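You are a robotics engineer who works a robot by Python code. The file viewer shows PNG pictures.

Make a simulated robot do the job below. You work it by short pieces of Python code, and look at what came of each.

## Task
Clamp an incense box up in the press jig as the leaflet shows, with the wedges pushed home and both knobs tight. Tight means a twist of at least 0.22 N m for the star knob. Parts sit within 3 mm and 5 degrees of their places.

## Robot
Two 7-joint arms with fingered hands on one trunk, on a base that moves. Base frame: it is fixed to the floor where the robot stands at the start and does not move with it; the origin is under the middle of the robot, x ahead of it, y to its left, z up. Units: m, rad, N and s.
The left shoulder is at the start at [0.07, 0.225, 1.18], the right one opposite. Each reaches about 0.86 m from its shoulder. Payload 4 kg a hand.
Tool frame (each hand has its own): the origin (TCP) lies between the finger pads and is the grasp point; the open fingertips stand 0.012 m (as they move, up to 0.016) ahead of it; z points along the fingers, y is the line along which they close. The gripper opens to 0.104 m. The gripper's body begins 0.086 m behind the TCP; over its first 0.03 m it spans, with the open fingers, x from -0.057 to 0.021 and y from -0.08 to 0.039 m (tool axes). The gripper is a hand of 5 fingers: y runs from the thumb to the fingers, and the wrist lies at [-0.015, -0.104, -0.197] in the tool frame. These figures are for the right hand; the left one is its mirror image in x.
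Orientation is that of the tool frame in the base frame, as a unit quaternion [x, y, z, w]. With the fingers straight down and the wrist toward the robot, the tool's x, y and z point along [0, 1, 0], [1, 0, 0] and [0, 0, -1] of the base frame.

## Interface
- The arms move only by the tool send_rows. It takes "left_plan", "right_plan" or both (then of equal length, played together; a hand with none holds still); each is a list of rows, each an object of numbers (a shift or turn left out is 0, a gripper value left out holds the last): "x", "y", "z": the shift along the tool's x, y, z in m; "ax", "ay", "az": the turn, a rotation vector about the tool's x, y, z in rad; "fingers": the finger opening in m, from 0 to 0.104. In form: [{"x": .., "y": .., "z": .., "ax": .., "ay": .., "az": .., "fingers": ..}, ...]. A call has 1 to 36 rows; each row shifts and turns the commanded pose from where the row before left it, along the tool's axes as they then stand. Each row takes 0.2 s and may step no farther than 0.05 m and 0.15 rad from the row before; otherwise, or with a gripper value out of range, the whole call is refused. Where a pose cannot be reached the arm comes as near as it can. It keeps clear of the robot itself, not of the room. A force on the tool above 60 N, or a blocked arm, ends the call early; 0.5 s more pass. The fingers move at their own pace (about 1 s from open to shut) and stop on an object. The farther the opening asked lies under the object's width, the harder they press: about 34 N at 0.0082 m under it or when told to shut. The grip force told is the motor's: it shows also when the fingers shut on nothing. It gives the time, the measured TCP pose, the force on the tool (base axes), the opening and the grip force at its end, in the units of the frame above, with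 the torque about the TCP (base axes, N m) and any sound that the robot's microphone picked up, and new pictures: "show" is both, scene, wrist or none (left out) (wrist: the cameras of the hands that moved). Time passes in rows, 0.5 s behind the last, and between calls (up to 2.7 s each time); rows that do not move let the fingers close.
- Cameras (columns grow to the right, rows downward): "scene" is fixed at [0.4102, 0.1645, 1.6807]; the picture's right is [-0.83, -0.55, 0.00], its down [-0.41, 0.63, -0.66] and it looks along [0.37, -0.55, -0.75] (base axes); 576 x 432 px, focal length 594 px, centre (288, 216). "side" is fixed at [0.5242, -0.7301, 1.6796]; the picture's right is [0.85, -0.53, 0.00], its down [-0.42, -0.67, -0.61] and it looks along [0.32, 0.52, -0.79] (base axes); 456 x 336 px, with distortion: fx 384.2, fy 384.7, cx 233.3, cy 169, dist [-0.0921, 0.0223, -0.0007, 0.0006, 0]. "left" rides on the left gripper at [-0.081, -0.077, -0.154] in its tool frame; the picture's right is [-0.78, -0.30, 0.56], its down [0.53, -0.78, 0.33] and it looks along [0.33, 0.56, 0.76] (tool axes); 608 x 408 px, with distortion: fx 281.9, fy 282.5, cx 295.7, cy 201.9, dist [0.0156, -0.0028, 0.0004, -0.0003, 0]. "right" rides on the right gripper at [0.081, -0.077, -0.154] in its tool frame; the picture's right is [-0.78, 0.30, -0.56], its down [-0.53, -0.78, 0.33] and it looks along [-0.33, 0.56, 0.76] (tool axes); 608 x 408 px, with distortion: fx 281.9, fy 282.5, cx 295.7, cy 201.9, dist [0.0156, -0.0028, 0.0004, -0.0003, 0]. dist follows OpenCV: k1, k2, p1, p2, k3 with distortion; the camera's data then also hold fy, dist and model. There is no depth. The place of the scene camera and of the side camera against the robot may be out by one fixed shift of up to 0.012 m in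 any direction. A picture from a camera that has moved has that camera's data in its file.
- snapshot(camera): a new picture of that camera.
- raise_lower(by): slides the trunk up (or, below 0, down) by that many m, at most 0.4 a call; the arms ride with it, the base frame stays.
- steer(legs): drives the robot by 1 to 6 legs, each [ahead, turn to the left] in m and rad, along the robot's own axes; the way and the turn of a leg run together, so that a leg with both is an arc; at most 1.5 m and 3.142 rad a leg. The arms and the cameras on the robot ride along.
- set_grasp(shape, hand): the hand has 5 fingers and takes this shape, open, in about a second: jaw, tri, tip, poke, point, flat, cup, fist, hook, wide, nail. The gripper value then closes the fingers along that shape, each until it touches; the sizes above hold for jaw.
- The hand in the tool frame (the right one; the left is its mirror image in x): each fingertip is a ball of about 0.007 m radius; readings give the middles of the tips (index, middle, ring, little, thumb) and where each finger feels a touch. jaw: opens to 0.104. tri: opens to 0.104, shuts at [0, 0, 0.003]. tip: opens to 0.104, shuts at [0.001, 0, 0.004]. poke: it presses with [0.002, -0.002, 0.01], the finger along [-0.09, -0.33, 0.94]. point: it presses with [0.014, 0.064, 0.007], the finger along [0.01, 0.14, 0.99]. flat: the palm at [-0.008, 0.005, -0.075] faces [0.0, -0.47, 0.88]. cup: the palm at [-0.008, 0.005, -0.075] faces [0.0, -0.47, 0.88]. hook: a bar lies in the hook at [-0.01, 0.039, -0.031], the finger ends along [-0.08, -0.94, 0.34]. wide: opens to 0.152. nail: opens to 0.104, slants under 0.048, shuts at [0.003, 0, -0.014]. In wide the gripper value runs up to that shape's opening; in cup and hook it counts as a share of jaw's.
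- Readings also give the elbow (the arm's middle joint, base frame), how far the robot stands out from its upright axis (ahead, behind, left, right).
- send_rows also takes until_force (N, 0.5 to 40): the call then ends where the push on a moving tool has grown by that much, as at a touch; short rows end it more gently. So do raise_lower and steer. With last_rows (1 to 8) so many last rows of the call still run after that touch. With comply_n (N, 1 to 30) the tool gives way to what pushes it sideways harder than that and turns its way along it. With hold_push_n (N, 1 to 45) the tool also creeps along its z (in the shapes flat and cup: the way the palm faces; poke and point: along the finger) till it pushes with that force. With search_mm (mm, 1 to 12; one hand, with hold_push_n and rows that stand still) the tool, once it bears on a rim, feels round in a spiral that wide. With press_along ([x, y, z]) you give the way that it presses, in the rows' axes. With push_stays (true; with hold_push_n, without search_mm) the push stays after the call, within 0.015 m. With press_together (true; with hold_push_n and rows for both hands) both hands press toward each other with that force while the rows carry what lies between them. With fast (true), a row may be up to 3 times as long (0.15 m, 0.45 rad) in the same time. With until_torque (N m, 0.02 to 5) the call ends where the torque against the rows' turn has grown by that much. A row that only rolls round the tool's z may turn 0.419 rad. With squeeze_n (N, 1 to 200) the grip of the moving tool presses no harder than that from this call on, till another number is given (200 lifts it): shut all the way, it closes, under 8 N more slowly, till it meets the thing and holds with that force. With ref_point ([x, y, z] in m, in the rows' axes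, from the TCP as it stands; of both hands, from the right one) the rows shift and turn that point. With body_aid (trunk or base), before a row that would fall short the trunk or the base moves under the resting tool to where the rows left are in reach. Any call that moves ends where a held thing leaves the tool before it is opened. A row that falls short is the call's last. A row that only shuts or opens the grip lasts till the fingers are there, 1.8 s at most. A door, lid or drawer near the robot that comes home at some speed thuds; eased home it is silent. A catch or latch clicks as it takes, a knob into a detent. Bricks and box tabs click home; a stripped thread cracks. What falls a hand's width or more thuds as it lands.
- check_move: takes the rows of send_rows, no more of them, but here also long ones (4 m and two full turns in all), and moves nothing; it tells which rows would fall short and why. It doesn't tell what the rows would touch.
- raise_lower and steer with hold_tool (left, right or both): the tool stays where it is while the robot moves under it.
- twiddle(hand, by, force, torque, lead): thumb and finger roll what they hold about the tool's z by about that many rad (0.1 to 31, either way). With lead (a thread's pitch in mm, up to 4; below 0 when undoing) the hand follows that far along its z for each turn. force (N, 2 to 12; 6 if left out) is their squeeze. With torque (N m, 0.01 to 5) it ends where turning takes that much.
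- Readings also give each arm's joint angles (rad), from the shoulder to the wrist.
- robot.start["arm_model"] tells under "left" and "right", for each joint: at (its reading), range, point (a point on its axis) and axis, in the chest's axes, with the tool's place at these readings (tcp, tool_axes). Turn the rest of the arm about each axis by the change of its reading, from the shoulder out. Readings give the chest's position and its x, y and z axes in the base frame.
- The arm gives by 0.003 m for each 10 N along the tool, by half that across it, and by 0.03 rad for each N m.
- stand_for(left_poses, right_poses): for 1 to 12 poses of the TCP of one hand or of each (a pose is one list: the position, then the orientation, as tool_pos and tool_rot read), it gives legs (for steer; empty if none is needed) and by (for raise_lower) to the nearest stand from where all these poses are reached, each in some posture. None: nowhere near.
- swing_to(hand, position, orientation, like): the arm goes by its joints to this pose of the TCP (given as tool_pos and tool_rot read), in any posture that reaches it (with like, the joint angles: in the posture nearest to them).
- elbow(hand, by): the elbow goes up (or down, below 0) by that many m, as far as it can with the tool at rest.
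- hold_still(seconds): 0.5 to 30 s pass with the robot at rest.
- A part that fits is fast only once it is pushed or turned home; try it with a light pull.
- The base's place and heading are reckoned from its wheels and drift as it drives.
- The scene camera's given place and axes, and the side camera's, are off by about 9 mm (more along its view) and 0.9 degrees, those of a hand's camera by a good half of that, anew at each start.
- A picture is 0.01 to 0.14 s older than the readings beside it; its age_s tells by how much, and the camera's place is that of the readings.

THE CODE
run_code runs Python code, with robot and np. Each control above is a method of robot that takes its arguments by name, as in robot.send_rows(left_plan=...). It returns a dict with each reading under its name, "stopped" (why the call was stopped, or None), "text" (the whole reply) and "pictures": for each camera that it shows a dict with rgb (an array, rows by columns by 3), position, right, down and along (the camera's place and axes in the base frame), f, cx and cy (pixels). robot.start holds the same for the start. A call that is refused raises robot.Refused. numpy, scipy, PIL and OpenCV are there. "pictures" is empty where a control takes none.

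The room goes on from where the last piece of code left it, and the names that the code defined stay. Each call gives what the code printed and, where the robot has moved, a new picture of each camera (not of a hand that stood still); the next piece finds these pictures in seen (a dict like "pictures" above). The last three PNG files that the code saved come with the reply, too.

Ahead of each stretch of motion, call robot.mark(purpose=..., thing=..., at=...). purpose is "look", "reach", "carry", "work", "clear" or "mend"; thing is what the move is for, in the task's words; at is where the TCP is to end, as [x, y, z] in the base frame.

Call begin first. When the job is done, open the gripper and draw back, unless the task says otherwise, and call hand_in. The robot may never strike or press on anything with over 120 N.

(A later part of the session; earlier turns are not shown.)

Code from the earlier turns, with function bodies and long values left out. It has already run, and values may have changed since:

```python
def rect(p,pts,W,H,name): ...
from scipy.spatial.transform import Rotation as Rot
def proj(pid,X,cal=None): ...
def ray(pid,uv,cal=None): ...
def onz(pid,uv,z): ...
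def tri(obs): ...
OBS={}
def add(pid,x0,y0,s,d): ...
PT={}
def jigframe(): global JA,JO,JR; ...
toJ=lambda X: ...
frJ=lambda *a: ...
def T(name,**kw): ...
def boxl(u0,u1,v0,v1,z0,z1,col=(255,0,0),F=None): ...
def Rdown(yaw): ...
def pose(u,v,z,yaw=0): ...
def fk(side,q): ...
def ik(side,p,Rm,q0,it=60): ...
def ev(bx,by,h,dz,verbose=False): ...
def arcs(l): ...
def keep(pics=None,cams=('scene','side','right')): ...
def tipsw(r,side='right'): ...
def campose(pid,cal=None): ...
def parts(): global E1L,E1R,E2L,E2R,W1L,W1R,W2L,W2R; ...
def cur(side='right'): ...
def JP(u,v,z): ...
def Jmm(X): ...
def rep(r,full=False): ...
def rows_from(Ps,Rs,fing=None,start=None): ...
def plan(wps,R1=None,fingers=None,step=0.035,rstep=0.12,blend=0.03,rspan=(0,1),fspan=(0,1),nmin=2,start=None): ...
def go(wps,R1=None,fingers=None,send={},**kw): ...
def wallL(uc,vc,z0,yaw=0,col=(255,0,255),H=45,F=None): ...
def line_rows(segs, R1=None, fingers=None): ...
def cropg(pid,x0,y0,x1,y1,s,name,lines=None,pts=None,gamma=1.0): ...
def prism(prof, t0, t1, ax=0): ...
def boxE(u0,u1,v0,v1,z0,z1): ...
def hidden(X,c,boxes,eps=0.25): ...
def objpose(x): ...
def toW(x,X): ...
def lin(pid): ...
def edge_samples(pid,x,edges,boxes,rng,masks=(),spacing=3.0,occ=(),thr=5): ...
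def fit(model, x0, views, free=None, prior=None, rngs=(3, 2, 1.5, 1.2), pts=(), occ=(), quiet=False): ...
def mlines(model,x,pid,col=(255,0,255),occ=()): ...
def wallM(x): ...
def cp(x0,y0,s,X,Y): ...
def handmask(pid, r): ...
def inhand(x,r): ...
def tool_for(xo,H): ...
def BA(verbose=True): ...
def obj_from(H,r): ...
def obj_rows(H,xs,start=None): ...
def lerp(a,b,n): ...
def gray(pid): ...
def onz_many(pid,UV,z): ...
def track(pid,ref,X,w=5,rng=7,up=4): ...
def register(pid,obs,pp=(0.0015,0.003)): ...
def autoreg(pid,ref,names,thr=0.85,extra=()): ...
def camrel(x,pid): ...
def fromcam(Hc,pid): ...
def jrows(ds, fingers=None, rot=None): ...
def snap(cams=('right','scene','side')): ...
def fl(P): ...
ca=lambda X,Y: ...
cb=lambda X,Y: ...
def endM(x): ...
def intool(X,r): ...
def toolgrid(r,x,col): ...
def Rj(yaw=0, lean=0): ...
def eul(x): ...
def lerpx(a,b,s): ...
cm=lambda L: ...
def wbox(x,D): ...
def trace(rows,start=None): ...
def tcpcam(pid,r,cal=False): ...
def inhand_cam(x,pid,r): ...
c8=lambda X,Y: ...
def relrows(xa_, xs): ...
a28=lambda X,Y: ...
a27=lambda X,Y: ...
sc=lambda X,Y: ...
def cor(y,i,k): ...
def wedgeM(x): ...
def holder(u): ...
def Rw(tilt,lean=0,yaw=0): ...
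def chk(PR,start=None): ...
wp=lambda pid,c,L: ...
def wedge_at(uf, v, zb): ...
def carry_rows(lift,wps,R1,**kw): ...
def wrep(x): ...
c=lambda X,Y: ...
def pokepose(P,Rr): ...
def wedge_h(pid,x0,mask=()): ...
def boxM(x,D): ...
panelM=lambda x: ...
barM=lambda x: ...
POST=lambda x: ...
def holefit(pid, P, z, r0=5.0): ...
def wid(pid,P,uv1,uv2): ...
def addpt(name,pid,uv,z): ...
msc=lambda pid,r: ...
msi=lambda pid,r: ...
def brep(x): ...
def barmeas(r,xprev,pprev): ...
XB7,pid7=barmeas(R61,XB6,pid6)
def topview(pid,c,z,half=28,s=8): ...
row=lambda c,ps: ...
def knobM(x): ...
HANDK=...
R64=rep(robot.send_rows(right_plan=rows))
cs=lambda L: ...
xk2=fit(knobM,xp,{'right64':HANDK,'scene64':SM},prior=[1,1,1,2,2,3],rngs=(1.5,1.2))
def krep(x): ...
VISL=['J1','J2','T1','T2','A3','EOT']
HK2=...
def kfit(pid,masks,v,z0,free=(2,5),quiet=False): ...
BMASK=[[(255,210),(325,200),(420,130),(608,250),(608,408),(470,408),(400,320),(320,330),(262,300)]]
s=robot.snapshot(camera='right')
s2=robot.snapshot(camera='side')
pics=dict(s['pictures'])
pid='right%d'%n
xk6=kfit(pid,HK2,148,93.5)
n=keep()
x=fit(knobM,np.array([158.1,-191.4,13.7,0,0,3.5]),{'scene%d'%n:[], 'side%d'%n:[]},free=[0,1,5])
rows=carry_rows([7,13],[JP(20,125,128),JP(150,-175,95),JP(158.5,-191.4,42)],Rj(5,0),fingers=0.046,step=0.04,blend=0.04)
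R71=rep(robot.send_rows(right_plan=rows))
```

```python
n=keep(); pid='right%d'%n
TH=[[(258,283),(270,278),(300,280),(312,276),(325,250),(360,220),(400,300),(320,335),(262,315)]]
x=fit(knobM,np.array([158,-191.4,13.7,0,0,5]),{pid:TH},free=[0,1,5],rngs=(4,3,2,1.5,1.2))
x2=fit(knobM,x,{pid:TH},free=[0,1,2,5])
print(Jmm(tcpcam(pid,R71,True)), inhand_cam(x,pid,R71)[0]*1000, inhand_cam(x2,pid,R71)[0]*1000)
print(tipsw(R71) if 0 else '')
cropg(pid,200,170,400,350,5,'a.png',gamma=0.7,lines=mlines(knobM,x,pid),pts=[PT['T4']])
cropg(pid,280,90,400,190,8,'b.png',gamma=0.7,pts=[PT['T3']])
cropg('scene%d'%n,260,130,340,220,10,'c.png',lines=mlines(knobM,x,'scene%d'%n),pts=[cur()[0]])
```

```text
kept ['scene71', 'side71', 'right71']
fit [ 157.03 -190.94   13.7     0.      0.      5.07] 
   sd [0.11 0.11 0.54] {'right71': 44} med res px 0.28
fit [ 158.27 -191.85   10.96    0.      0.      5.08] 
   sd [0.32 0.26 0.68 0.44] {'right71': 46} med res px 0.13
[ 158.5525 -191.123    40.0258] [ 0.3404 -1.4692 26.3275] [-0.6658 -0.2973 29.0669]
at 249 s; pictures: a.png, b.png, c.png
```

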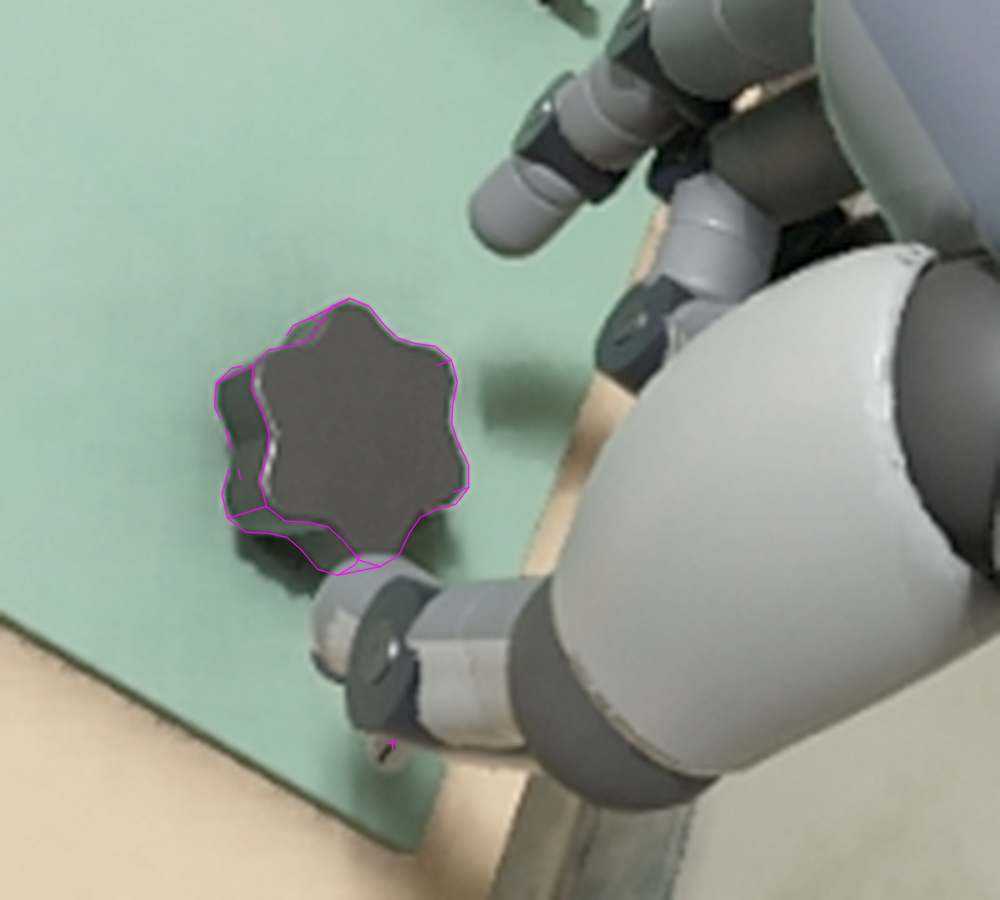

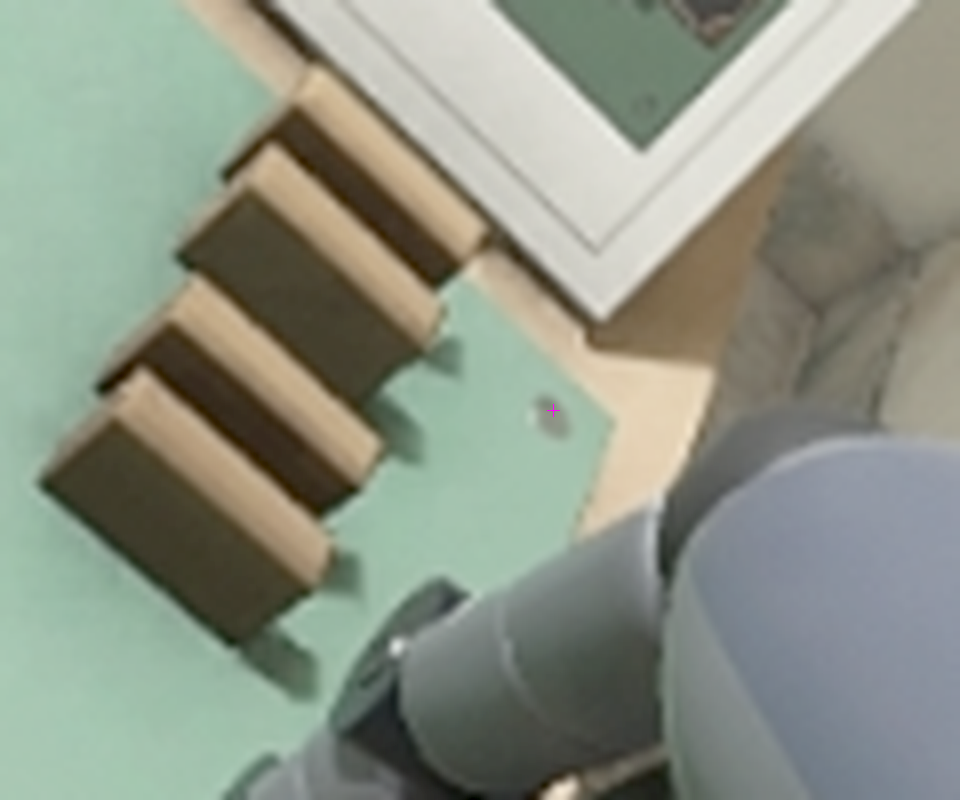

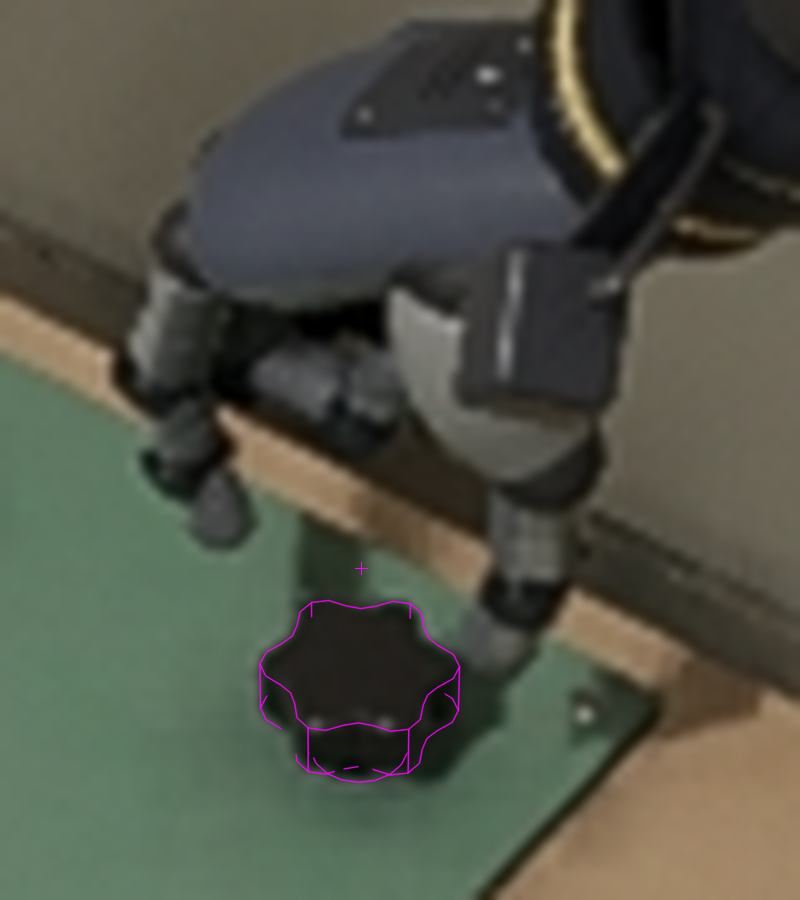

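```python
register(pid,[(PT['T3'],np.array([280+547/8,90+418/8])),(PT['T4'],np.array([200+385/5,170+752/5]))])
x=fit(knobM,np.array([158,-191.4,13.7,0,0,5]),{pid:TH},free=[0,1,5],rngs=(4,3,2,1.5,1.2))
h=inhand_cam(x,pid,R71)[0]*1000; print(h)
d=h-np.array([0.9,-0.8,-2.7]); p,R=cur(); dJ=(R.apply(d))@JR; print('move J',dJ)
assert abs(dJ[0])<3 and abs(dJ[1])<3 and -32<dJ[2]<-27
XK2b=x.copy()
rows=jrows([dJ*np.array([.5,.5,.2]),dJ*np.array([.5,.5,.35]),dJ*np.array([0,0,.3]),dJ*np.array([0,0,.15])])
rows[0]['fingers']=0.044
rows+=[dict(fingers=0.034),dict(fingers=0.0)]
R72=rep(robot.send_rows(right_plan=rows,squeeze_n=7))
```

```text
reg right71 shift(J,mm) [ 1.2 -0.3  0.4] rot mrad [ 0.9  0.6 -0.5] res [0.  0.1]
fit [ 158.7  -191.41   13.7     0.      0.      5.1 ] 
   sd [0.1  0.1  0.51] {'right71': 45} med res px 0.27
[ 0.123  -1.0293 26.7708]
move J [ -0.2041  -0.8372 -29.4693]
t 251.3 stopped: None | TCP(J) [ 158.  -191.8   13.2] rot(J)deg [-0.24 -0.09  4.69] F(J) [ 0.2 -0.1  0.6] T [-0.011  0.03  -0.01 ] open 0.0329 gripF 6.6
    right_mean force: [-0.11, 0.03, 0.01]
    right_fingertips: [[-0.0001, 0.023, 0.0035], [-0.0094, -0.004, -0.0541], [-0.0246, -0.0074, -0.0628], [-0.0354, -0.0074, -0.0665], [0.0003, -0.0245, 0.0032]]
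    right_touch: [[-0.0004, 0.018, 0.0037], -, -, -, [-0.0001, -0.0179, 0.0022]]
    right_joint angles: [0.539, 1.429, -1.375, 1.381, 0.949, -0.112, 0.735]
    right_elbow: [0.5571, -0.5564, 1.24]
    right joints allow a turn about the tool's z of: [0.0, 0.0]
    trunk travel left (down, up): [-0.788, 0.152]
at 251 s; pictures: scene, right, side
```

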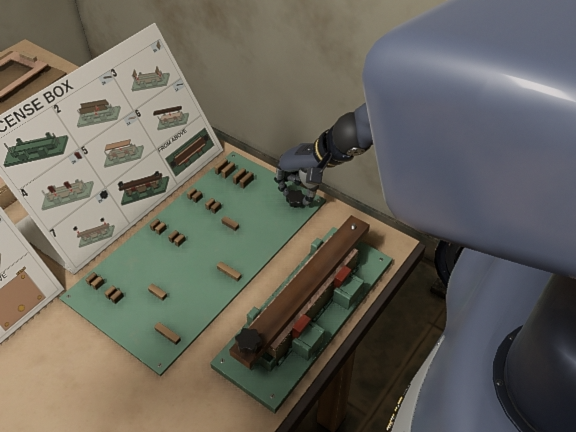

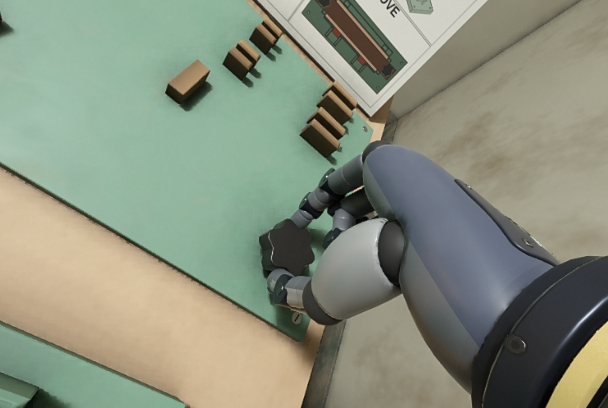

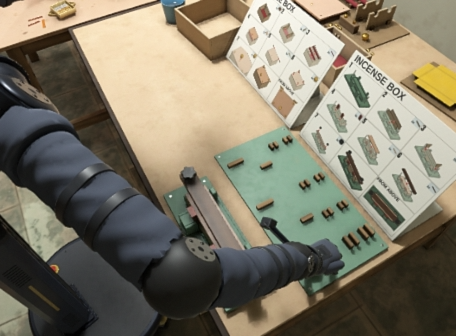

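```python
n=keep(); pid='right%d'%n
autoreg(pid,'right71',['T3','T4'],0.5)
xk=fit(knobM,XK2b,{pid:HANDK},prior=[3,3,3,4,4,8])
HK=inhand_cam(xk,pid,R72); print(HK[0]*1000, np.degrees(Rot.from_matrix(HK[1]@inhand_cam(xk2,'right64',R64)[1].T).as_rotvec()))
cropg(pid,200,170,400,350,5,'a.png',gamma=0.7,lines=mlines(knobM,xk,pid),pts=[PT['T4']])
for yw in (5,20,35,50):
    print(yw,chk([(JP(158,-191.4,60),Rj(5,0)),(JP(100,-175,112),Rj(yw/2,0)),(JP(0,-148,105),Rj(yw,0)),(JP(0,-148,90),Rj(yw,0)),(JP(0,-148,90),Rj(yw-35,0))])[:200])
```

```text
kept ['scene72', 'side72', 'right72']
[('T3', 0.95)]
reg right72 shift(J,mm) [-0.3  0.5 -0.7] rot mrad [-0.2 -1.2 -0.2] res [0.1]
fit [ 158.19 -191.56   13.2    -0.9     1.09    5.67] 
   sd [0.43 0.32 0.78 0.66 0.89 0.51] {'right72': 37} med res px 0.15
[ 1.6842 -0.3948 -0.3514] [-0.0416 -0.3182 -1.053 ]
5 every row is in reach
right fingertips at the last pose, as now bent (base frame): [[0.73, -0.485, 0.883], [0.703, -0.478, 0.941], [0.692, -0.49, 0.949], [0.686, -0.499, 0.954], [0.69, -0.46, 0.885]]
20 every row is in reach
right fingertips at the last pose, as now bent (base frame): [[0.733, -0.479, 0.883], [0.704, -0.48, 0.941], [0.697, -0.494, 0.949], [0.694, -0.505, 0.954], [0.688, -0.465, 0.884
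35 every row is in reach
right fingertips at the last pose, as now bent (base frame): [[0.734, -0.473, 0.883], [0.706, -0.481, 0.941], [0.703, -0.497, 0.949], [0.703, -0.508, 0.954], [0.687, -0.472, 0.88
50 every row is in reach
right fingertips at the last pose, as now bent (base frame): [[0.733, -0.467, 0.883], [0.709, -0.482, 0.941], [0.71, -0.499, 0.949], [0.712, -0.509, 0.954], [0.687, -0.478, 0.884
at 251 s; pictures: scene, side, a.png
```

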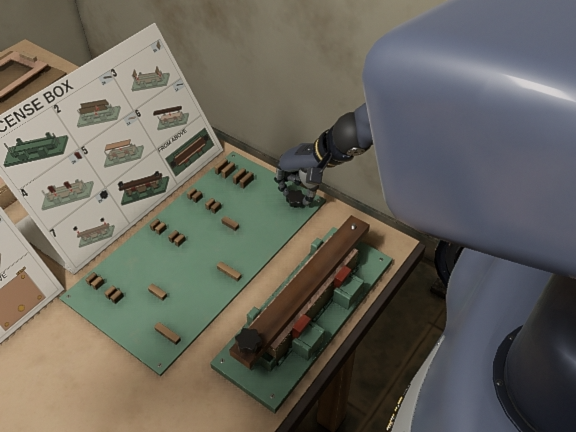

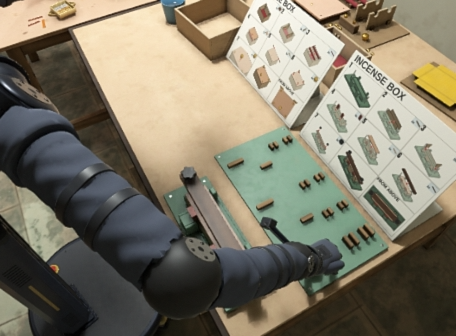

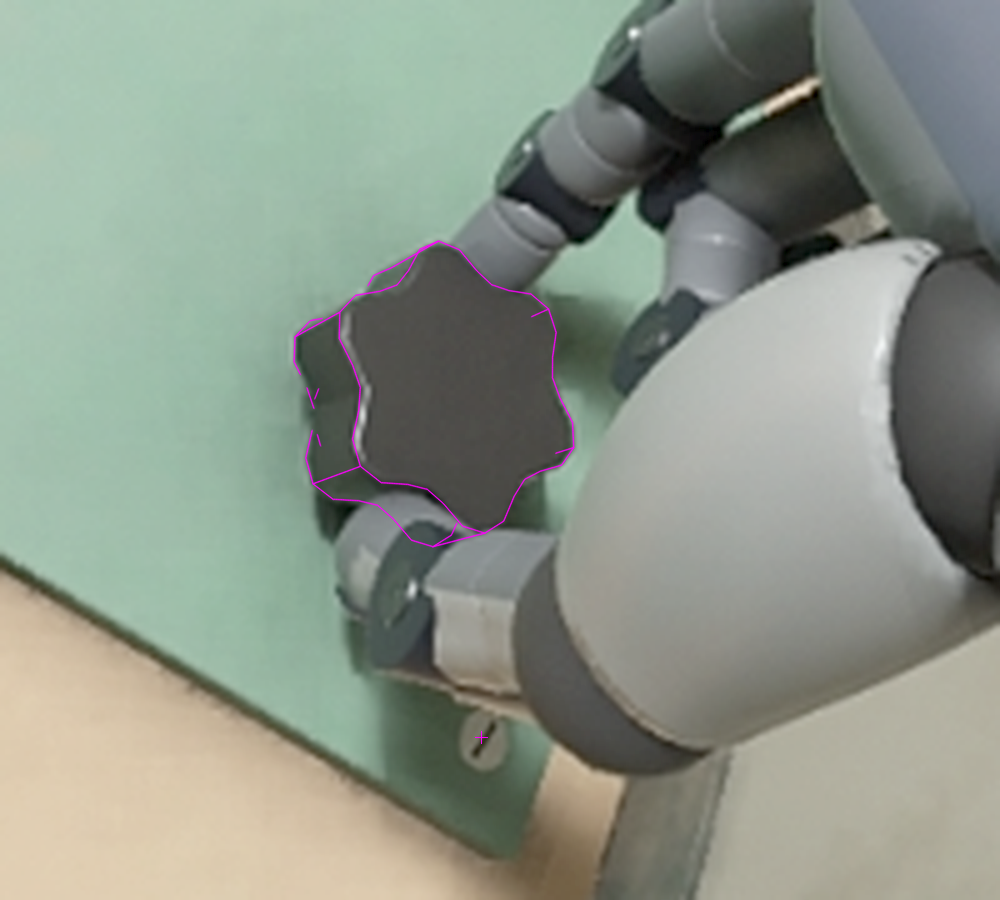

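```python
Rk=Rj(20,0); Pk=JP(0,-148,106.5)-Rk.apply(np.array([1.5,-0.7,-1.0])/1000)
robot.mark(purpose='carry',thing='second knob',at=[float(v) for v in Pk-np.array([0,0,0.01])])
rows=carry_rows([5,10],[JP(135,-185,105),JP(25,-154,122),Pk],Rk,step=0.03,blend=0.04,rspan=(0.1,0.9))
print(len(rows),[tuple(np.round(Jmm(a))) for a,b in trace(rows,cur())])
R73=rep(robot.send_rows(right_plan=rows))
```

```text
12 [(np.float64(158.0), np.float64(-192.0), np.float64(18.0)), (np.float64(158.0), np.float64(-192.0), np.float64(28.0)), (np.float64(153.0), np.float64(-190.0), np.float64(44.0)), (np.float64(147.0), np.float64(-189.0), np.float64(64.0)), (np.float64(136.0), np.float64(-185.0), np.float64(89.0)), (np.float64(115.0), np.float64(-179.0), np.float64(106.0)), (np.float64(89.0), np.float64(-172.0), np.float64(112.0)), (np.float64(62.0), np.float64(-164.0), np.float64(116.0)), (np.float64(36.0), np.float64(-157.0), np.float64(117.0)), (np.float64(16.0), np.float64(-152.0), np.float64(113.0)), (np.float64(5.0), np.float64(-150.0), np.float64(108.0)), (np.float64(1.0), np.float64(-149.0), np.float64(106.0))]
t 254.1 stopped: None | TCP(J) [   1.2 -150.   103.9] rot(J)deg [ 0.41 -0.24 20.32] F(J) [ 1.1  0.  -0.4] T [-0.009 -0.03  -0.02 ] open 0.0329 gripF 6.9
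    right_fingertips: [[-0.0001, 0.023, 0.0035], [-0.0089, -0.0014, -0.0581], [-0.0247, -0.0052, -0.0656], [-0.0372, -0.0053, -0.0712], [0.0012, -0.0248, 0.0029]]
    right_touch: [[0.0005, 0.0174, 0.0043], -, -, -, [0.0014, -0.0178, 0.003]]
    right_joint angles: [1.103, 1.951, -1.998, 2.007, 0.983, -0.077, 0.374]
    right_elbow: [0.4222, -0.5768, 1.336]
    right joints allow a turn about the tool's z of: [0.0, 0.0]
    trunk travel left (down, up): [-0.788, 0.152]
at 254 s; pictures: scene, right, side
```

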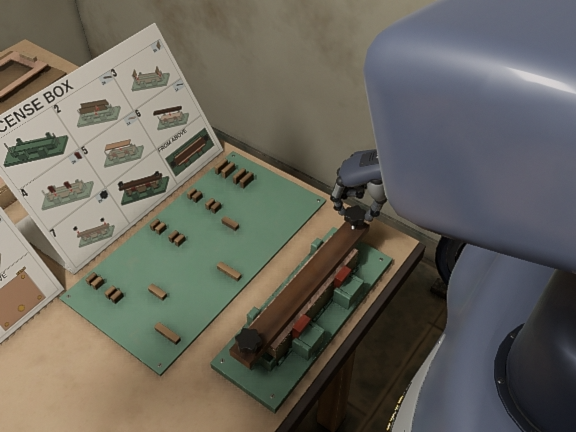

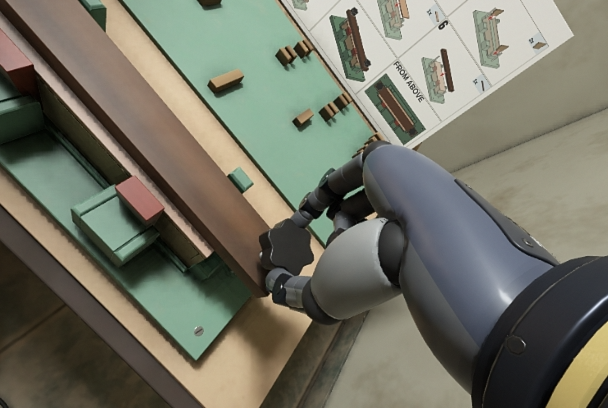

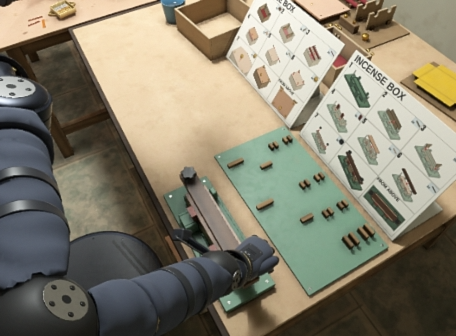

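```python
n=keep(); pid='right%d'%n
print({k:[p for p in OBS[k]] for k in ['J4','BRL','BRR','A4','A5','BLR','A2']})
cropg(pid,0,60,320,380,3.5,'a.png',gamma=0.7,pts=[PT[k] for k in ['J4','BRL','BRR','A4','A5','BLR','A2','C4']],lines=mlines(barM,XB7,pid,(0,255,255)))
cropg('scene%d'%n,320,170,400,260,10,'b.png',gamma=0.7,pts=[PT['SR']])
```

```text
kept ['scene73', 'side73', 'right73']
Traceback (most recent call last):
  File "code188", line 2, in <module>
    print({k:[p for p in OBS[k]] for k in ['J4','BRL','BRR','A4','A5','BLR','A2']})
                         ~~~^^^
KeyError: 'A4'
at 254 s; pictures: none, as the robot has not moved
```

```python
print({k:[p for p in OBS.get(k,{})] for k in ['J4','BRL','BRR','A4','A5','BLR','A2']})
cropg(pid,0,60,320,380,3.5,'a.png',gamma=0.7,pts=[PT[k] for k in ['J4','BRL','BRR','A4','A5','BLR','A2','C4']],lines=mlines(barM,XB7,pid,(0,255,255)))
cropg('scene%d'%n,320,170,400,260,10,'b.png',gamma=0.7,pts=[PT['SR']])
```

```text
{'J4': ['scene0', 'side0', 'right0', 'right6', 'right14', 'right29', 'right35', 'right41', 'right52'], 'BRL': ['right6', 'right0', 'scene0', 'side0', 'right14', 'right29', 'right35', 'right41', 'right52'], 'BRR': ['right6', 'right0', 'side0', 'right14', 'right29'], 'A4': [], 'A5': [], 'BLR': ['right6', 'right1', 'right0', 'scene0', 'side0', 'right14', 'right16', 'right23', 'right29', 'right41'], 'A2': []}
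at 254 s; pictures: a.png, b.png
```

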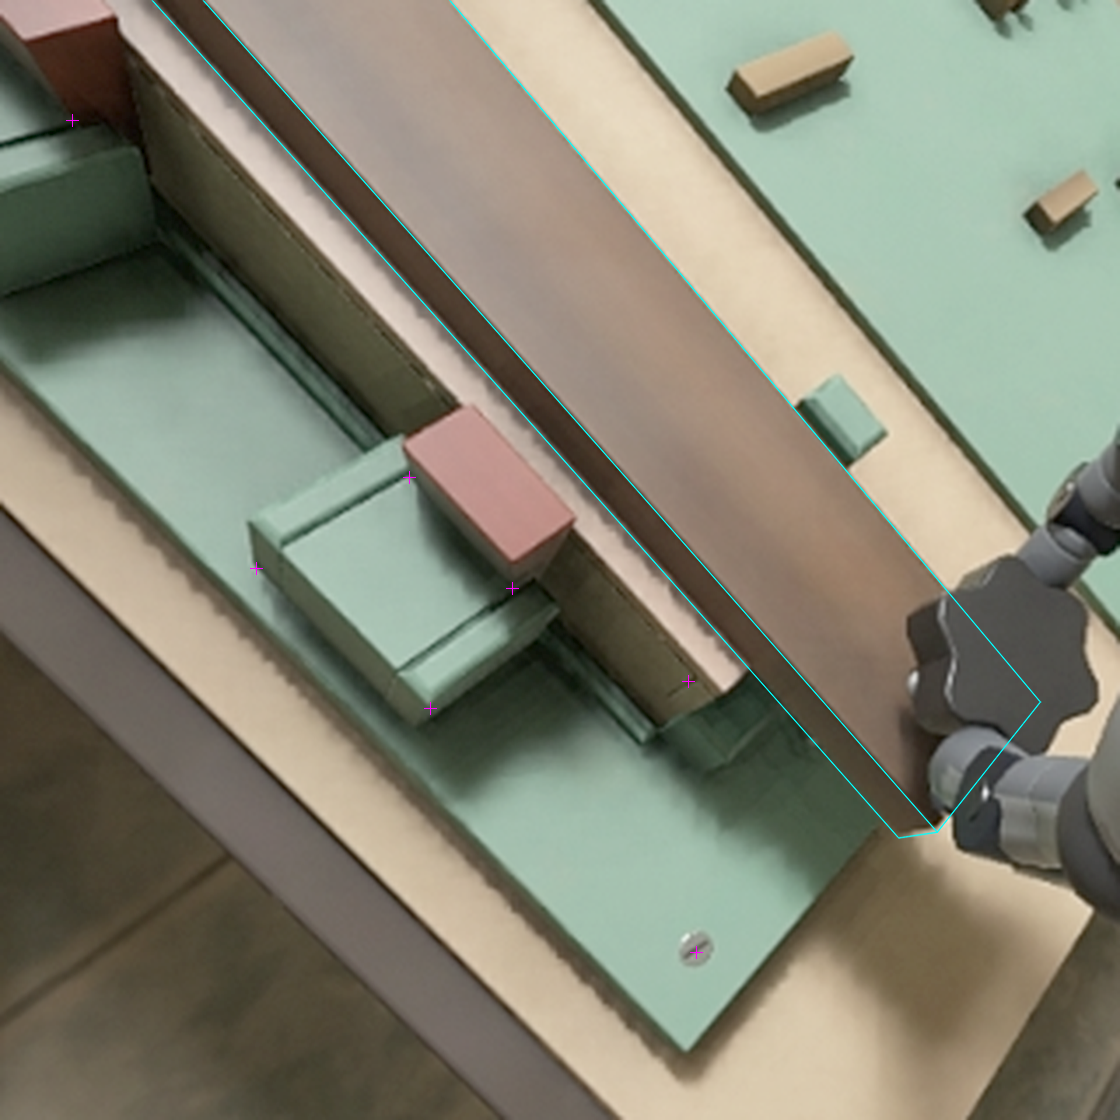

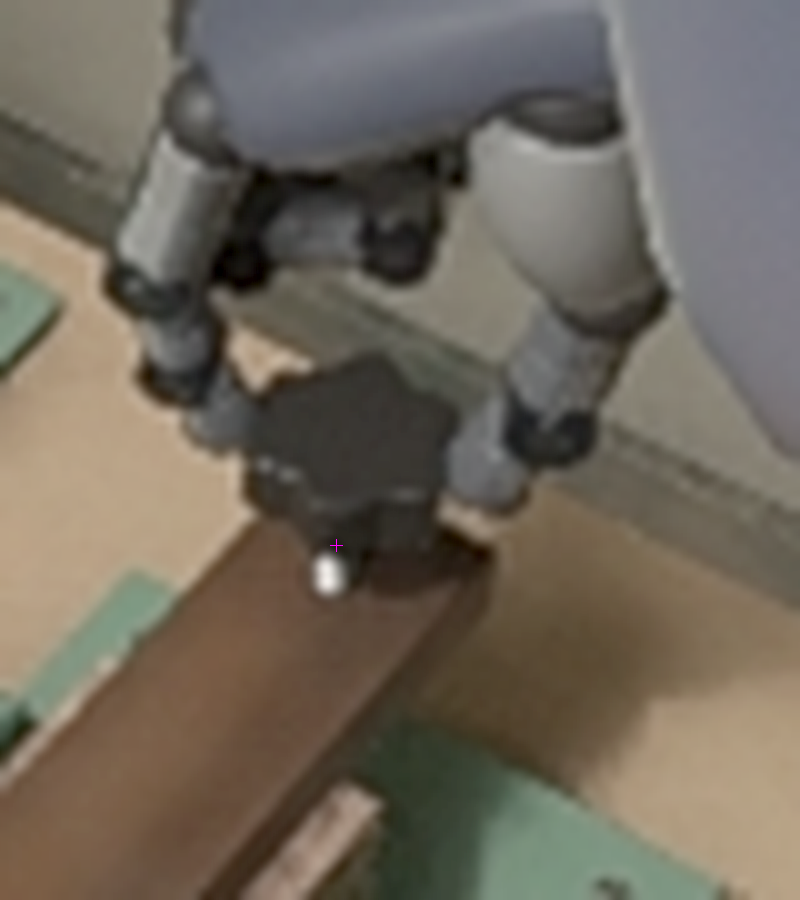

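```python
for ref in ['right52','right41','right29','right14']:
    print(ref,[(k,np.round(t[0]-proj(pid,PT[k])[0],1),round(t[1],2)) for k in ['J4','BRL','BRR','A5','BLR','A4'] for t in [track(pid,ref,PT[k],rng=4)] if t])
register(pid,[(PT['J4'],np.array([695.5/3.5,60+948/3.5]))])
BM2=[[(258,222),(320,215),(420,130),(608,250),(608,408),(320,330),(262,290)]]
xb=fit(barM,XB7,{pid:BM2},free=[0,1,2,5],prior=[2,2,2,1,1,1])
SM2=[[(335,200),(344,205),(345,214),(340,218),(335,215)],[(364.5,212),(372,200),(380,205),(374,222),(364.5,222)]]
xk=fit(knobM,np.array([0,-148.5,105.5,0,0,20.5]),{pid:HANDK},prior=[3,3,3,3,3,8]); krep(xk)
xks=fit(knobM,xk,{pid:HANDK,'scene%d'%n:SM2},prior=[3,3,3,3,3,8]); krep(xks)
print(inhand_cam(xks,pid,R73)[0]*1000,Jmm(tcpcam(pid,R73,True)))
cropg(pid,200,170,400,350,5,'a.png',gamma=0.7,lines=mlines(knobM,xks,pid)+mlines(barM,xb,pid,(0,255,255)),pts=[PT['SR']])
cropg('scene%d'%n,330,190,385,245,16,'b.png',gamma=0.7,pts=[PT['SR']],lines=mlines(knobM,xks,'scene%d'%n)+mlines(barM,XB7,'scene%d'%n,(0,255,255)))
```

```text
right52 [('J4', array([-0.8, -1.2]), 0.49), ('BRL', array([-0.8, -0.8]), 0.73), ('BRR', array([ 0.2, -1.5]), 0.39), ('A5', array([-4.,  4.]), 0.86), ('BLR', array([ 4., -4.]), 0.42), ('A4', array([-0.8, -4. ]), 0.79)]
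right41 [('J4', array([-3.,  0.]), 0.17), ('BRL', array([-1.,  0.]), 0.77), ('BRR', array([-2.5,  0.5]), 0.62), ('A5', array([-1.5, -1.8]), 0.88), ('BLR', array([-3.2,  0.5]), 0.55), ('A4', array([-1. , -2.8]), 0.73)]
right29 [('J4', array([-1.2, -0.2]), 0.52), ('BRL', array([-1. ,  0.8]), 0.85), ('BRR', array([-4. ,  3.2]), 0.65), ('A5', array([0.5, 0.2]), 0.86), ('BLR', array([2.2, 1.2]), 0.82), ('A4', array([ 0.2, -0.5]), 0.98)]
right14 [('J4', array([-2.5,  0. ]), 0.26), ('BRL', array([-1. ,  0.2]), 0.79), ('BRR', array([-4. ,  2.2]), 0.69), ('A5', array([-4., -3.]), 0.56), ('BLR', array([4. , 3.8]), 0.69), ('A4', array([-1.2, -3.8]), 0.72)]
reg right73 shift(J,mm) [-0.4 -0.6  0.1] rot mrad [-0.7  0.1 -0.3] res [0.]
fit [ 0.33 -0.67 68.06  0.14  0.23 -0.31] 
   sd [0.09 0.29 0.19 0.01] {'right73': 347} med res px 0.04
fit [   0.18 -149.11  104.04    0.87    0.98   19.49] 
   sd [0.41 0.2  0.66 0.68 0.82 0.52] {'right73': 37} med res px 0.13
hub bottom [  -0.3 -148.8   80.2]
fit [  -0.6  -148.77  105.33    0.68    1.79   19.4 ] 
   sd [0.26 0.16 0.4  0.62 0.7  0.51] {'right73': 37, 'scene73': 49} med res px 0.19
hub bottom [  -1.4 -148.6   81.5]
[ 1.6549 -1.6288 -2.2373] [   1.512  -149.7402  103.0911]
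at 254 s; pictures: a.png, b.png
```

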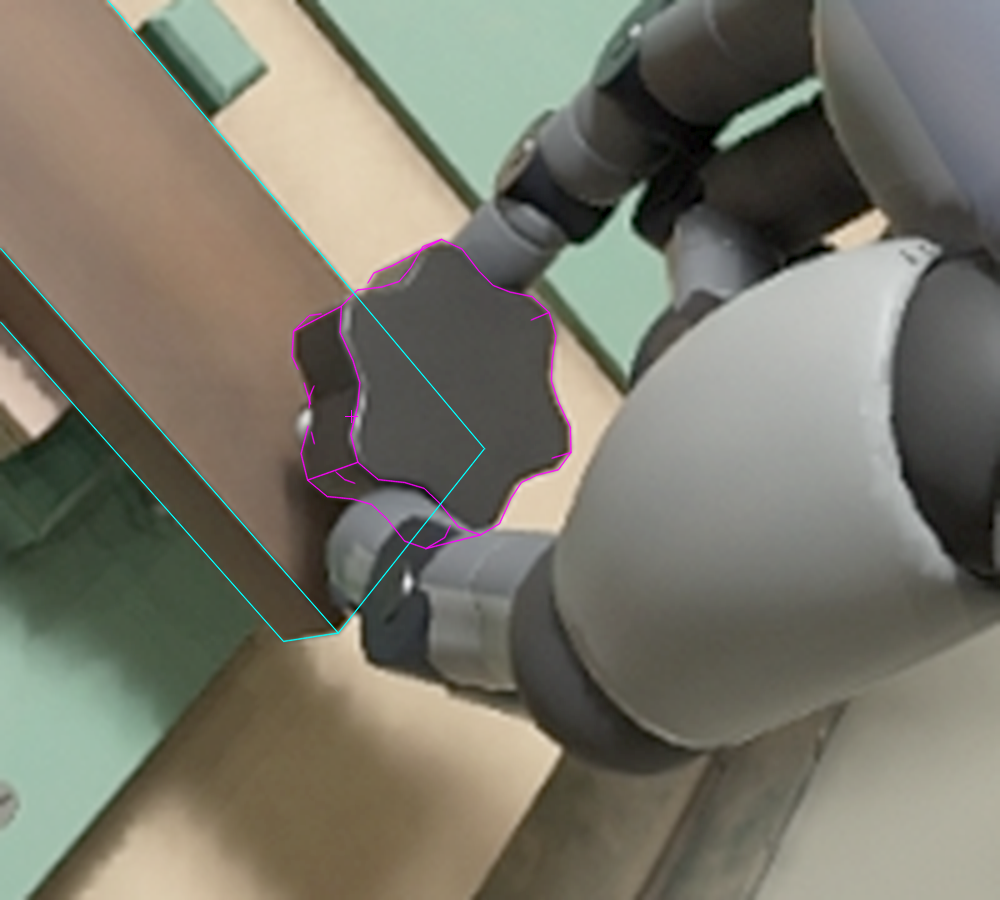

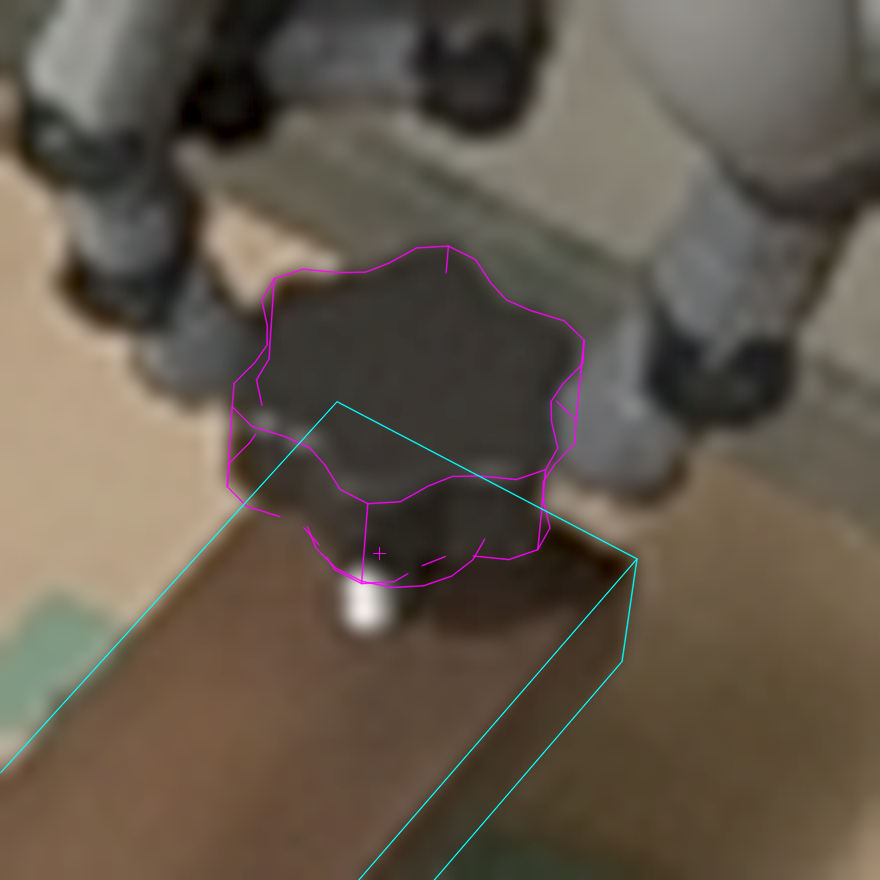

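```python
rows=jrows([(0.7,0.4,-2),(0,0,-2),(0,0,-1.5),(0,0,-1),(0,0,-1),(0,0,-1),(0,0,-1),(0,0,-1)])
R74=rep(robot.send_rows(right_plan=rows,until_force=2.5,show='both')); n=keep(R74['pictures']); pid='right%d'%n
PT['RP']=None; PT.pop('RP')
VISR=['J4','BRL','BRR','A5','BLR','A4']
autoreg(pid,'right73',VISR,0.8)
xb=fit(barM,XB7,{pid:BM2},free=[0,1,2,5],prior=[2,2,2,1,1,1])
x0=xks.copy(); x0[2]=98
xk7=fit(knobM,x0,{pid:HANDK},prior=[3,3,3,3,3,8]); krep(xk7)
print(inhand_cam(xk7,pid,R74)[0]*1000,Jmm(tcpcam(pid,R74,True)))
cropg(pid,200,170,400,350,5,'a.png',gamma=0.7,lines=mlines(knobM,xk7,pid)+mlines(barM,xb,pid,(0,255,255)),pts=[PT['SR']])
cropg('scene%d'%n,330,190,385,245,16,'b.png',gamma=0.7,pts=[PT['SR']],lines=mlines(knobM,xk7,'scene%d'%n))
```

```text
t 256.0 stopped: stopped in row 7 (right hand): the force on the tool changed by as much as was asked; the commanded pose now lies on the row's line, as far along as the tool got | TCP(J) [   1.8 -149.2   97.9] rot(J)deg [ 0.41 -0.24 20.32] F(J) [ 0.6  1.1 -1.2] T [ 0.021 -0.019  0.   ] open 0.0329 gripF 7.3
    right_fingertips: [[0.0012, 0.0218, 0.0039], [-0.0089, -0.0014, -0.0581], [-0.0247, -0.0052, -0.0656], [-0.0372, -0.0053, -0.0712], [0.0012, -0.0248, 0.0029]]
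    right_touch: [[0.0005, 0.0181, 0.004], -, -, -, [0.0008, -0.0187, 0.0033]]
    right_joint angles: [1.161, 1.941, -2.054, 1.993, 0.958, -0.082, 0.386]
    right_elbow: [0.4228, -0.5764, 1.3259]
    right joints allow a turn about the tool's z of: [0.0, 0.0]
    trunk travel left (down, up): [-0.79, 0.15]
    stopped in row 7 (right hand): the force on the tool changed by as much as was asked; the commanded pose now lies on the row's line, as far along as the tool got
kept ['scene74', 'right74']
[('J4', 0.95), ('BRL', 0.99), ('BRR', 0.92), ('A5', 1.0), ('BLR', 0.92), ('A4', 1.0)]
reg right74 shift(J,mm) [-0.5 -0.5 -0.6] rot mrad [-0.6 -0.6 -0.5] res [0.1 0.  0.2 0.1 0.1 0. ]
fit [ 0.24 -0.49 68.33  0.14  0.23 -0.33] 
   sd [0.08 0.28 0.18 0.02] {'right74': 348} med res px 0.05
fit [  -0.05 -148.29   96.94    0.68    0.69   19.38] 
   sd [0.46 0.2  0.71 0.72 0.85 0.5 ] {'right74': 38} med res px 0.14
hub bottom [  -0.4 -148.1   73.1]
[ 1.7433 -1.4344 -0.8844] [   1.9042 -149.415    96.0568]
at 256 s; pictures: scene, right, side, a.png, b.png
```

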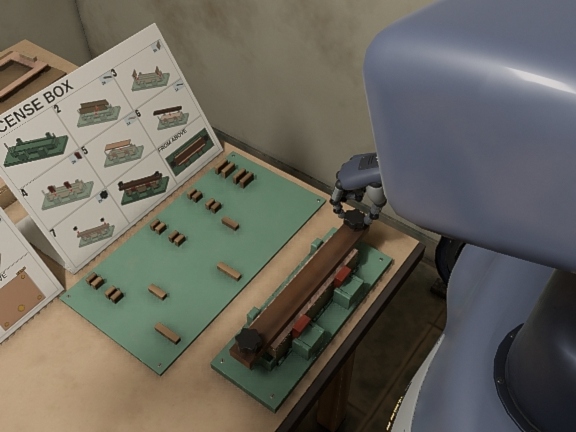

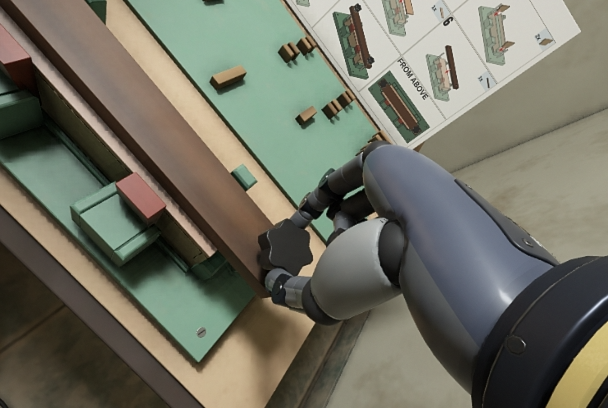

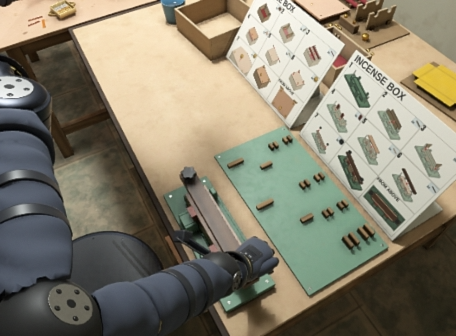

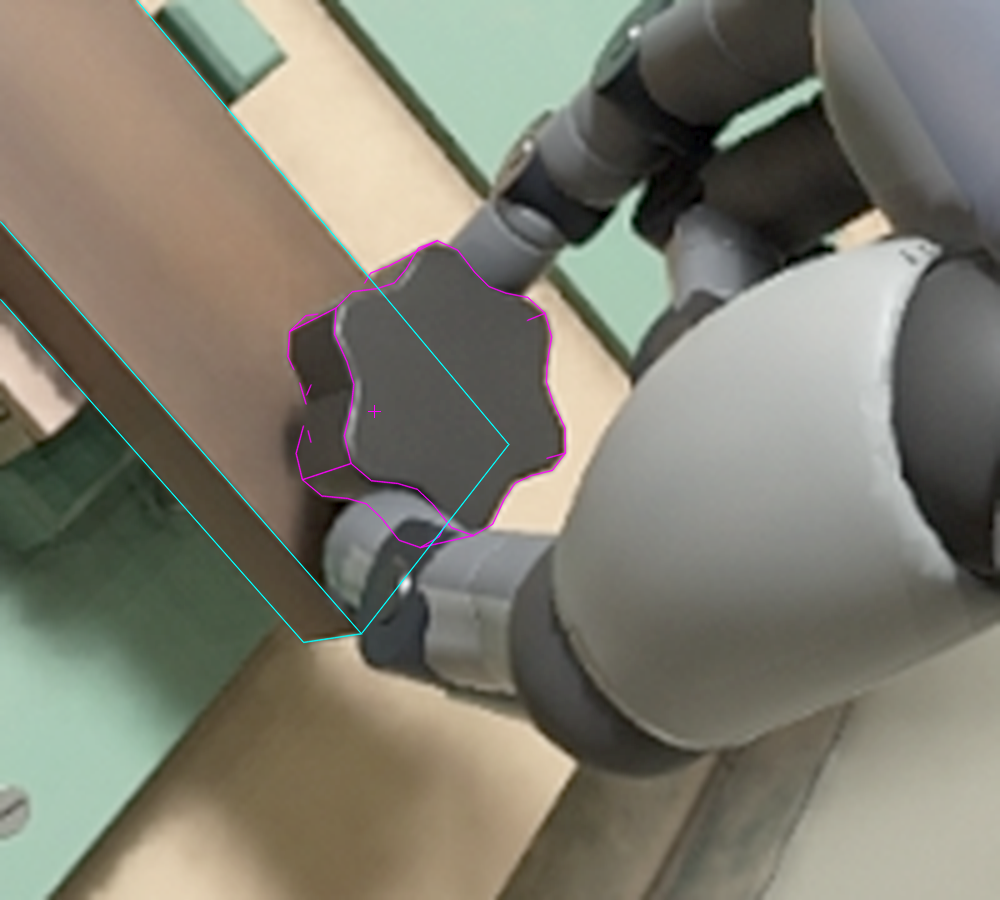

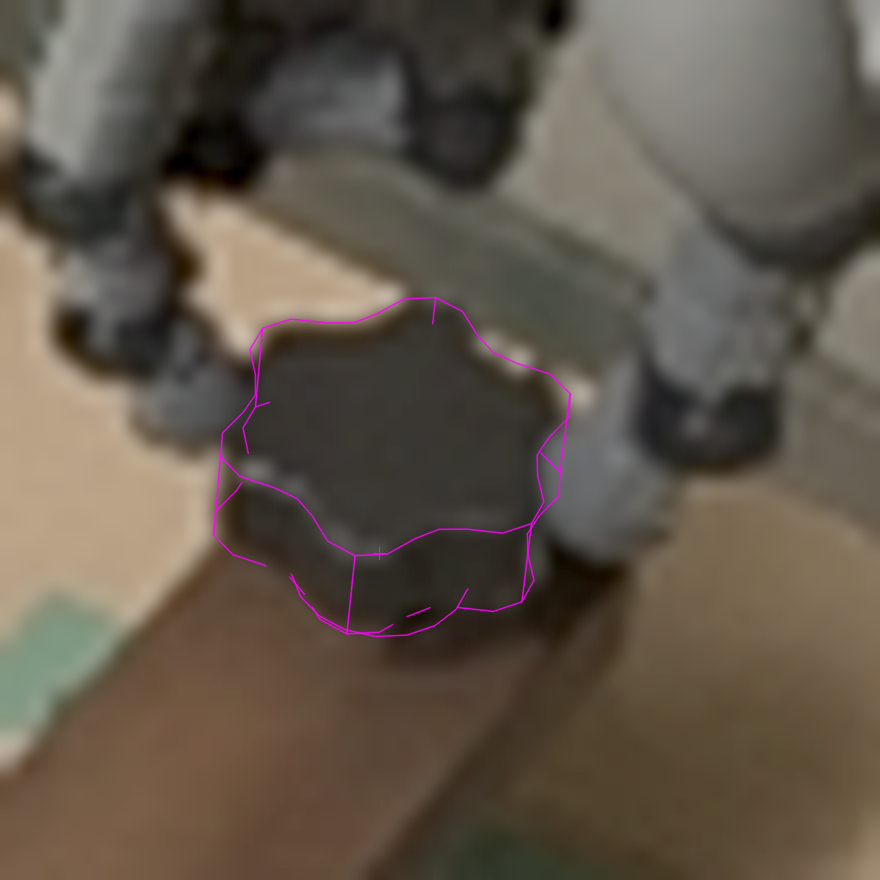

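```python
print([(np.round(j['range'],2)) for j in robot.start['arm_model']['right']['joints']] if 'joints' in robot.start['arm_model']['right'] else robot.start['arm_model']['right'])
robot.mark(purpose='work',thing='second knob',at=[float(v) for v in JP(1.8,-149.3,92)])
R75=rep(robot.twiddle(hand='right',by=17.5,force=6,torque=0.1,lead=1.9))
```

```text
{'at': [-0.01937, 1.49592, 0.42761, 2.2616, 1.37165, -1.42576, 0.66602], 'range': [[-1.15192, 2.96706], [-0.40143, 2.56563], [-2.56563, 2.56563], [0.03491, 2.51327], [-2.86234, 2.86234], [-2.00713, 2.00713], [-3.00197, 3.00197]], 'point': [[0.0698, -0.1548, 0.0001], [0.0698, -0.2248, 0.0001], [0.0697, -0.3235, -0.0073], [0.0877, -0.5545, -0.0166], [0.1696, -0.5096, 0.0223], [0.3189, -0.3807, 0.0966], [0.352, -0.3807, 0.0527]], 'axis': [[0.0, -1.0, 0.0001], [-0.9998, 0.0, 0.0192], [-0.0014, -0.9972, -0.0746], [-0.3972, -0.0679, 0.9152], [0.7082, 0.6116, 0.3527], [0.4935, -0.7861, 0.3721], [0.6019, 0.0, -0.7985]], 'slides': [False, False, False, False, False, False, False], 'tcp': [0.4234, -0.3657, -0.1006], 'tool_axes': [[-0.0002, 1.0, -0.0002], [1.0, 0.0002, 0.0002], [0.0002, -0.0002, -1.0]]}
t 311.4 stopped: None | TCP(J) [   2.2 -151.1   91.3] rot(J)deg [ 0.33 -0.16 20.16] F(J) [ 0.3 -0.4 -0.4] T [-0.    0.01 -0.02] open 0.0388 gripF 0.0
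    right_fingertips: [[0.0106, 0.026, 0.0043], [-0.0097, -0.0023, -0.0511], [-0.025, -0.0067, -0.0582], [-0.0367, -0.0065, -0.0659], [-0.0082, -0.0252, 0.003]]
    right_joint angles: [1.196, 1.934, -2.091, 1.979, 0.942, -0.08, 0.391]
    right_elbow: [0.4231, -0.5743, 1.3222]
    trunk travel left (down, up): [-0.79, 0.15]
    fingers rolled: 17.506
    strokes: 28
at 311 s; pictures: scene, right, side
```

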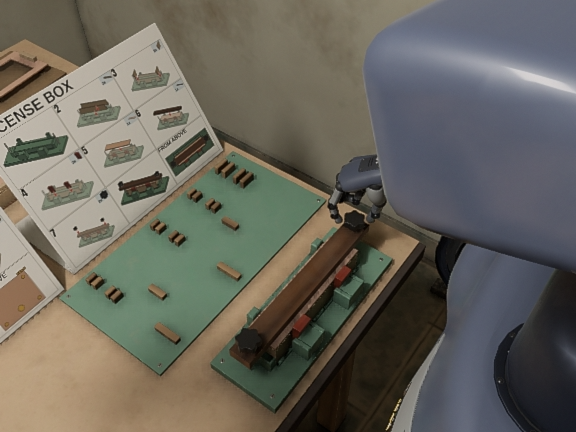

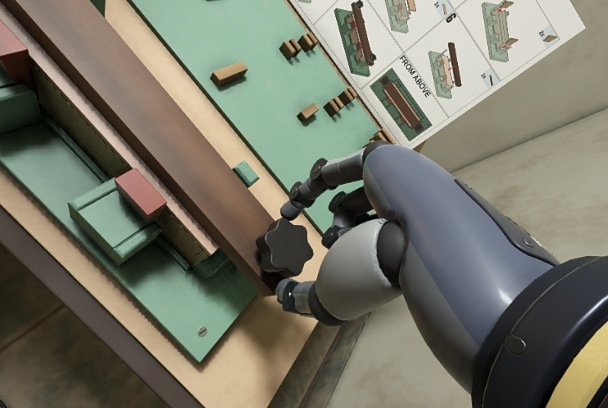

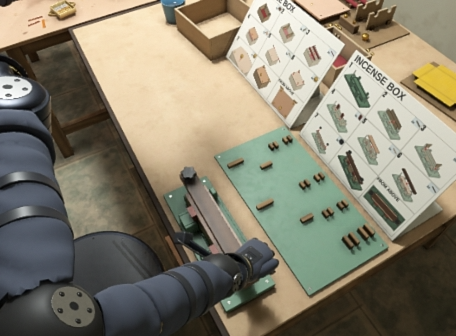

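```python
n=keep(); pid='right%d'%n
autoreg(pid,'right74',VISR,0.8)
xb=fit(barM,XB7,{pid:BM2},free=[0,1,2,5],prior=[2,2,2,1,1,1])
xa=kfit('right74',HANDK,-148.2,97); xk8=kfit(pid,HK2,-148.2,93)
x=fit(knobM,xk8,{pid:HK2},prior=[3,3,3,4,4,8])
print(inhand_cam(xk8,pid,R75)[0]*1000,Jmm(tcpcam(pid,R75,True)))
cropg(pid,200,170,400,350,5,'a.png',gamma=0.7,lines=mlines(knobM,xk8,pid)+mlines(barM,xb,pid,(0,255,255)),pts=[PT['SR']])
cropg('scene%d'%n,330,190,385,245,16,'b.png',gamma=0.7,pts=[PT['SR']],lines=mlines(knobM,xk8,'scene%d'%n))
```

```text
kept ['scene75', 'side75', 'right75']
[('J4', 0.97), ('BRL', 0.98), ('BRR', 0.95), ('A5', 0.99), ('BLR', 0.92), ('A4', 1.0)]
reg right75 shift(J,mm) [ 0.2  0.2 -1.1] rot mrad [-0.2  0.6 -1. ] res [0.1 0.2 0.  0.1 0.1 0.1]
fit [ 0.35 -0.32 68.52  0.14  0.23 -0.25] 
   sd [0.08 0.28 0.17 0.01] {'right75': 347} med res px 0.05
right74 score 33 [   0.   -148.2    96.91    0.      0.     19.2 ]
right75 score 44 [   0.   -148.2    92.2     0.      0.     30.62]
fit [   0.25 -148.31   91.84   -0.12    1.59   30.37] 
   sd [0.35 0.17 0.57 0.67 0.68 0.44] {'right75': 53} med res px 0.17
[ 3.176  -0.6274 -1.3751] [   1.6858 -150.9568   90.8075]
at 311 s; pictures: a.png, b.png
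```

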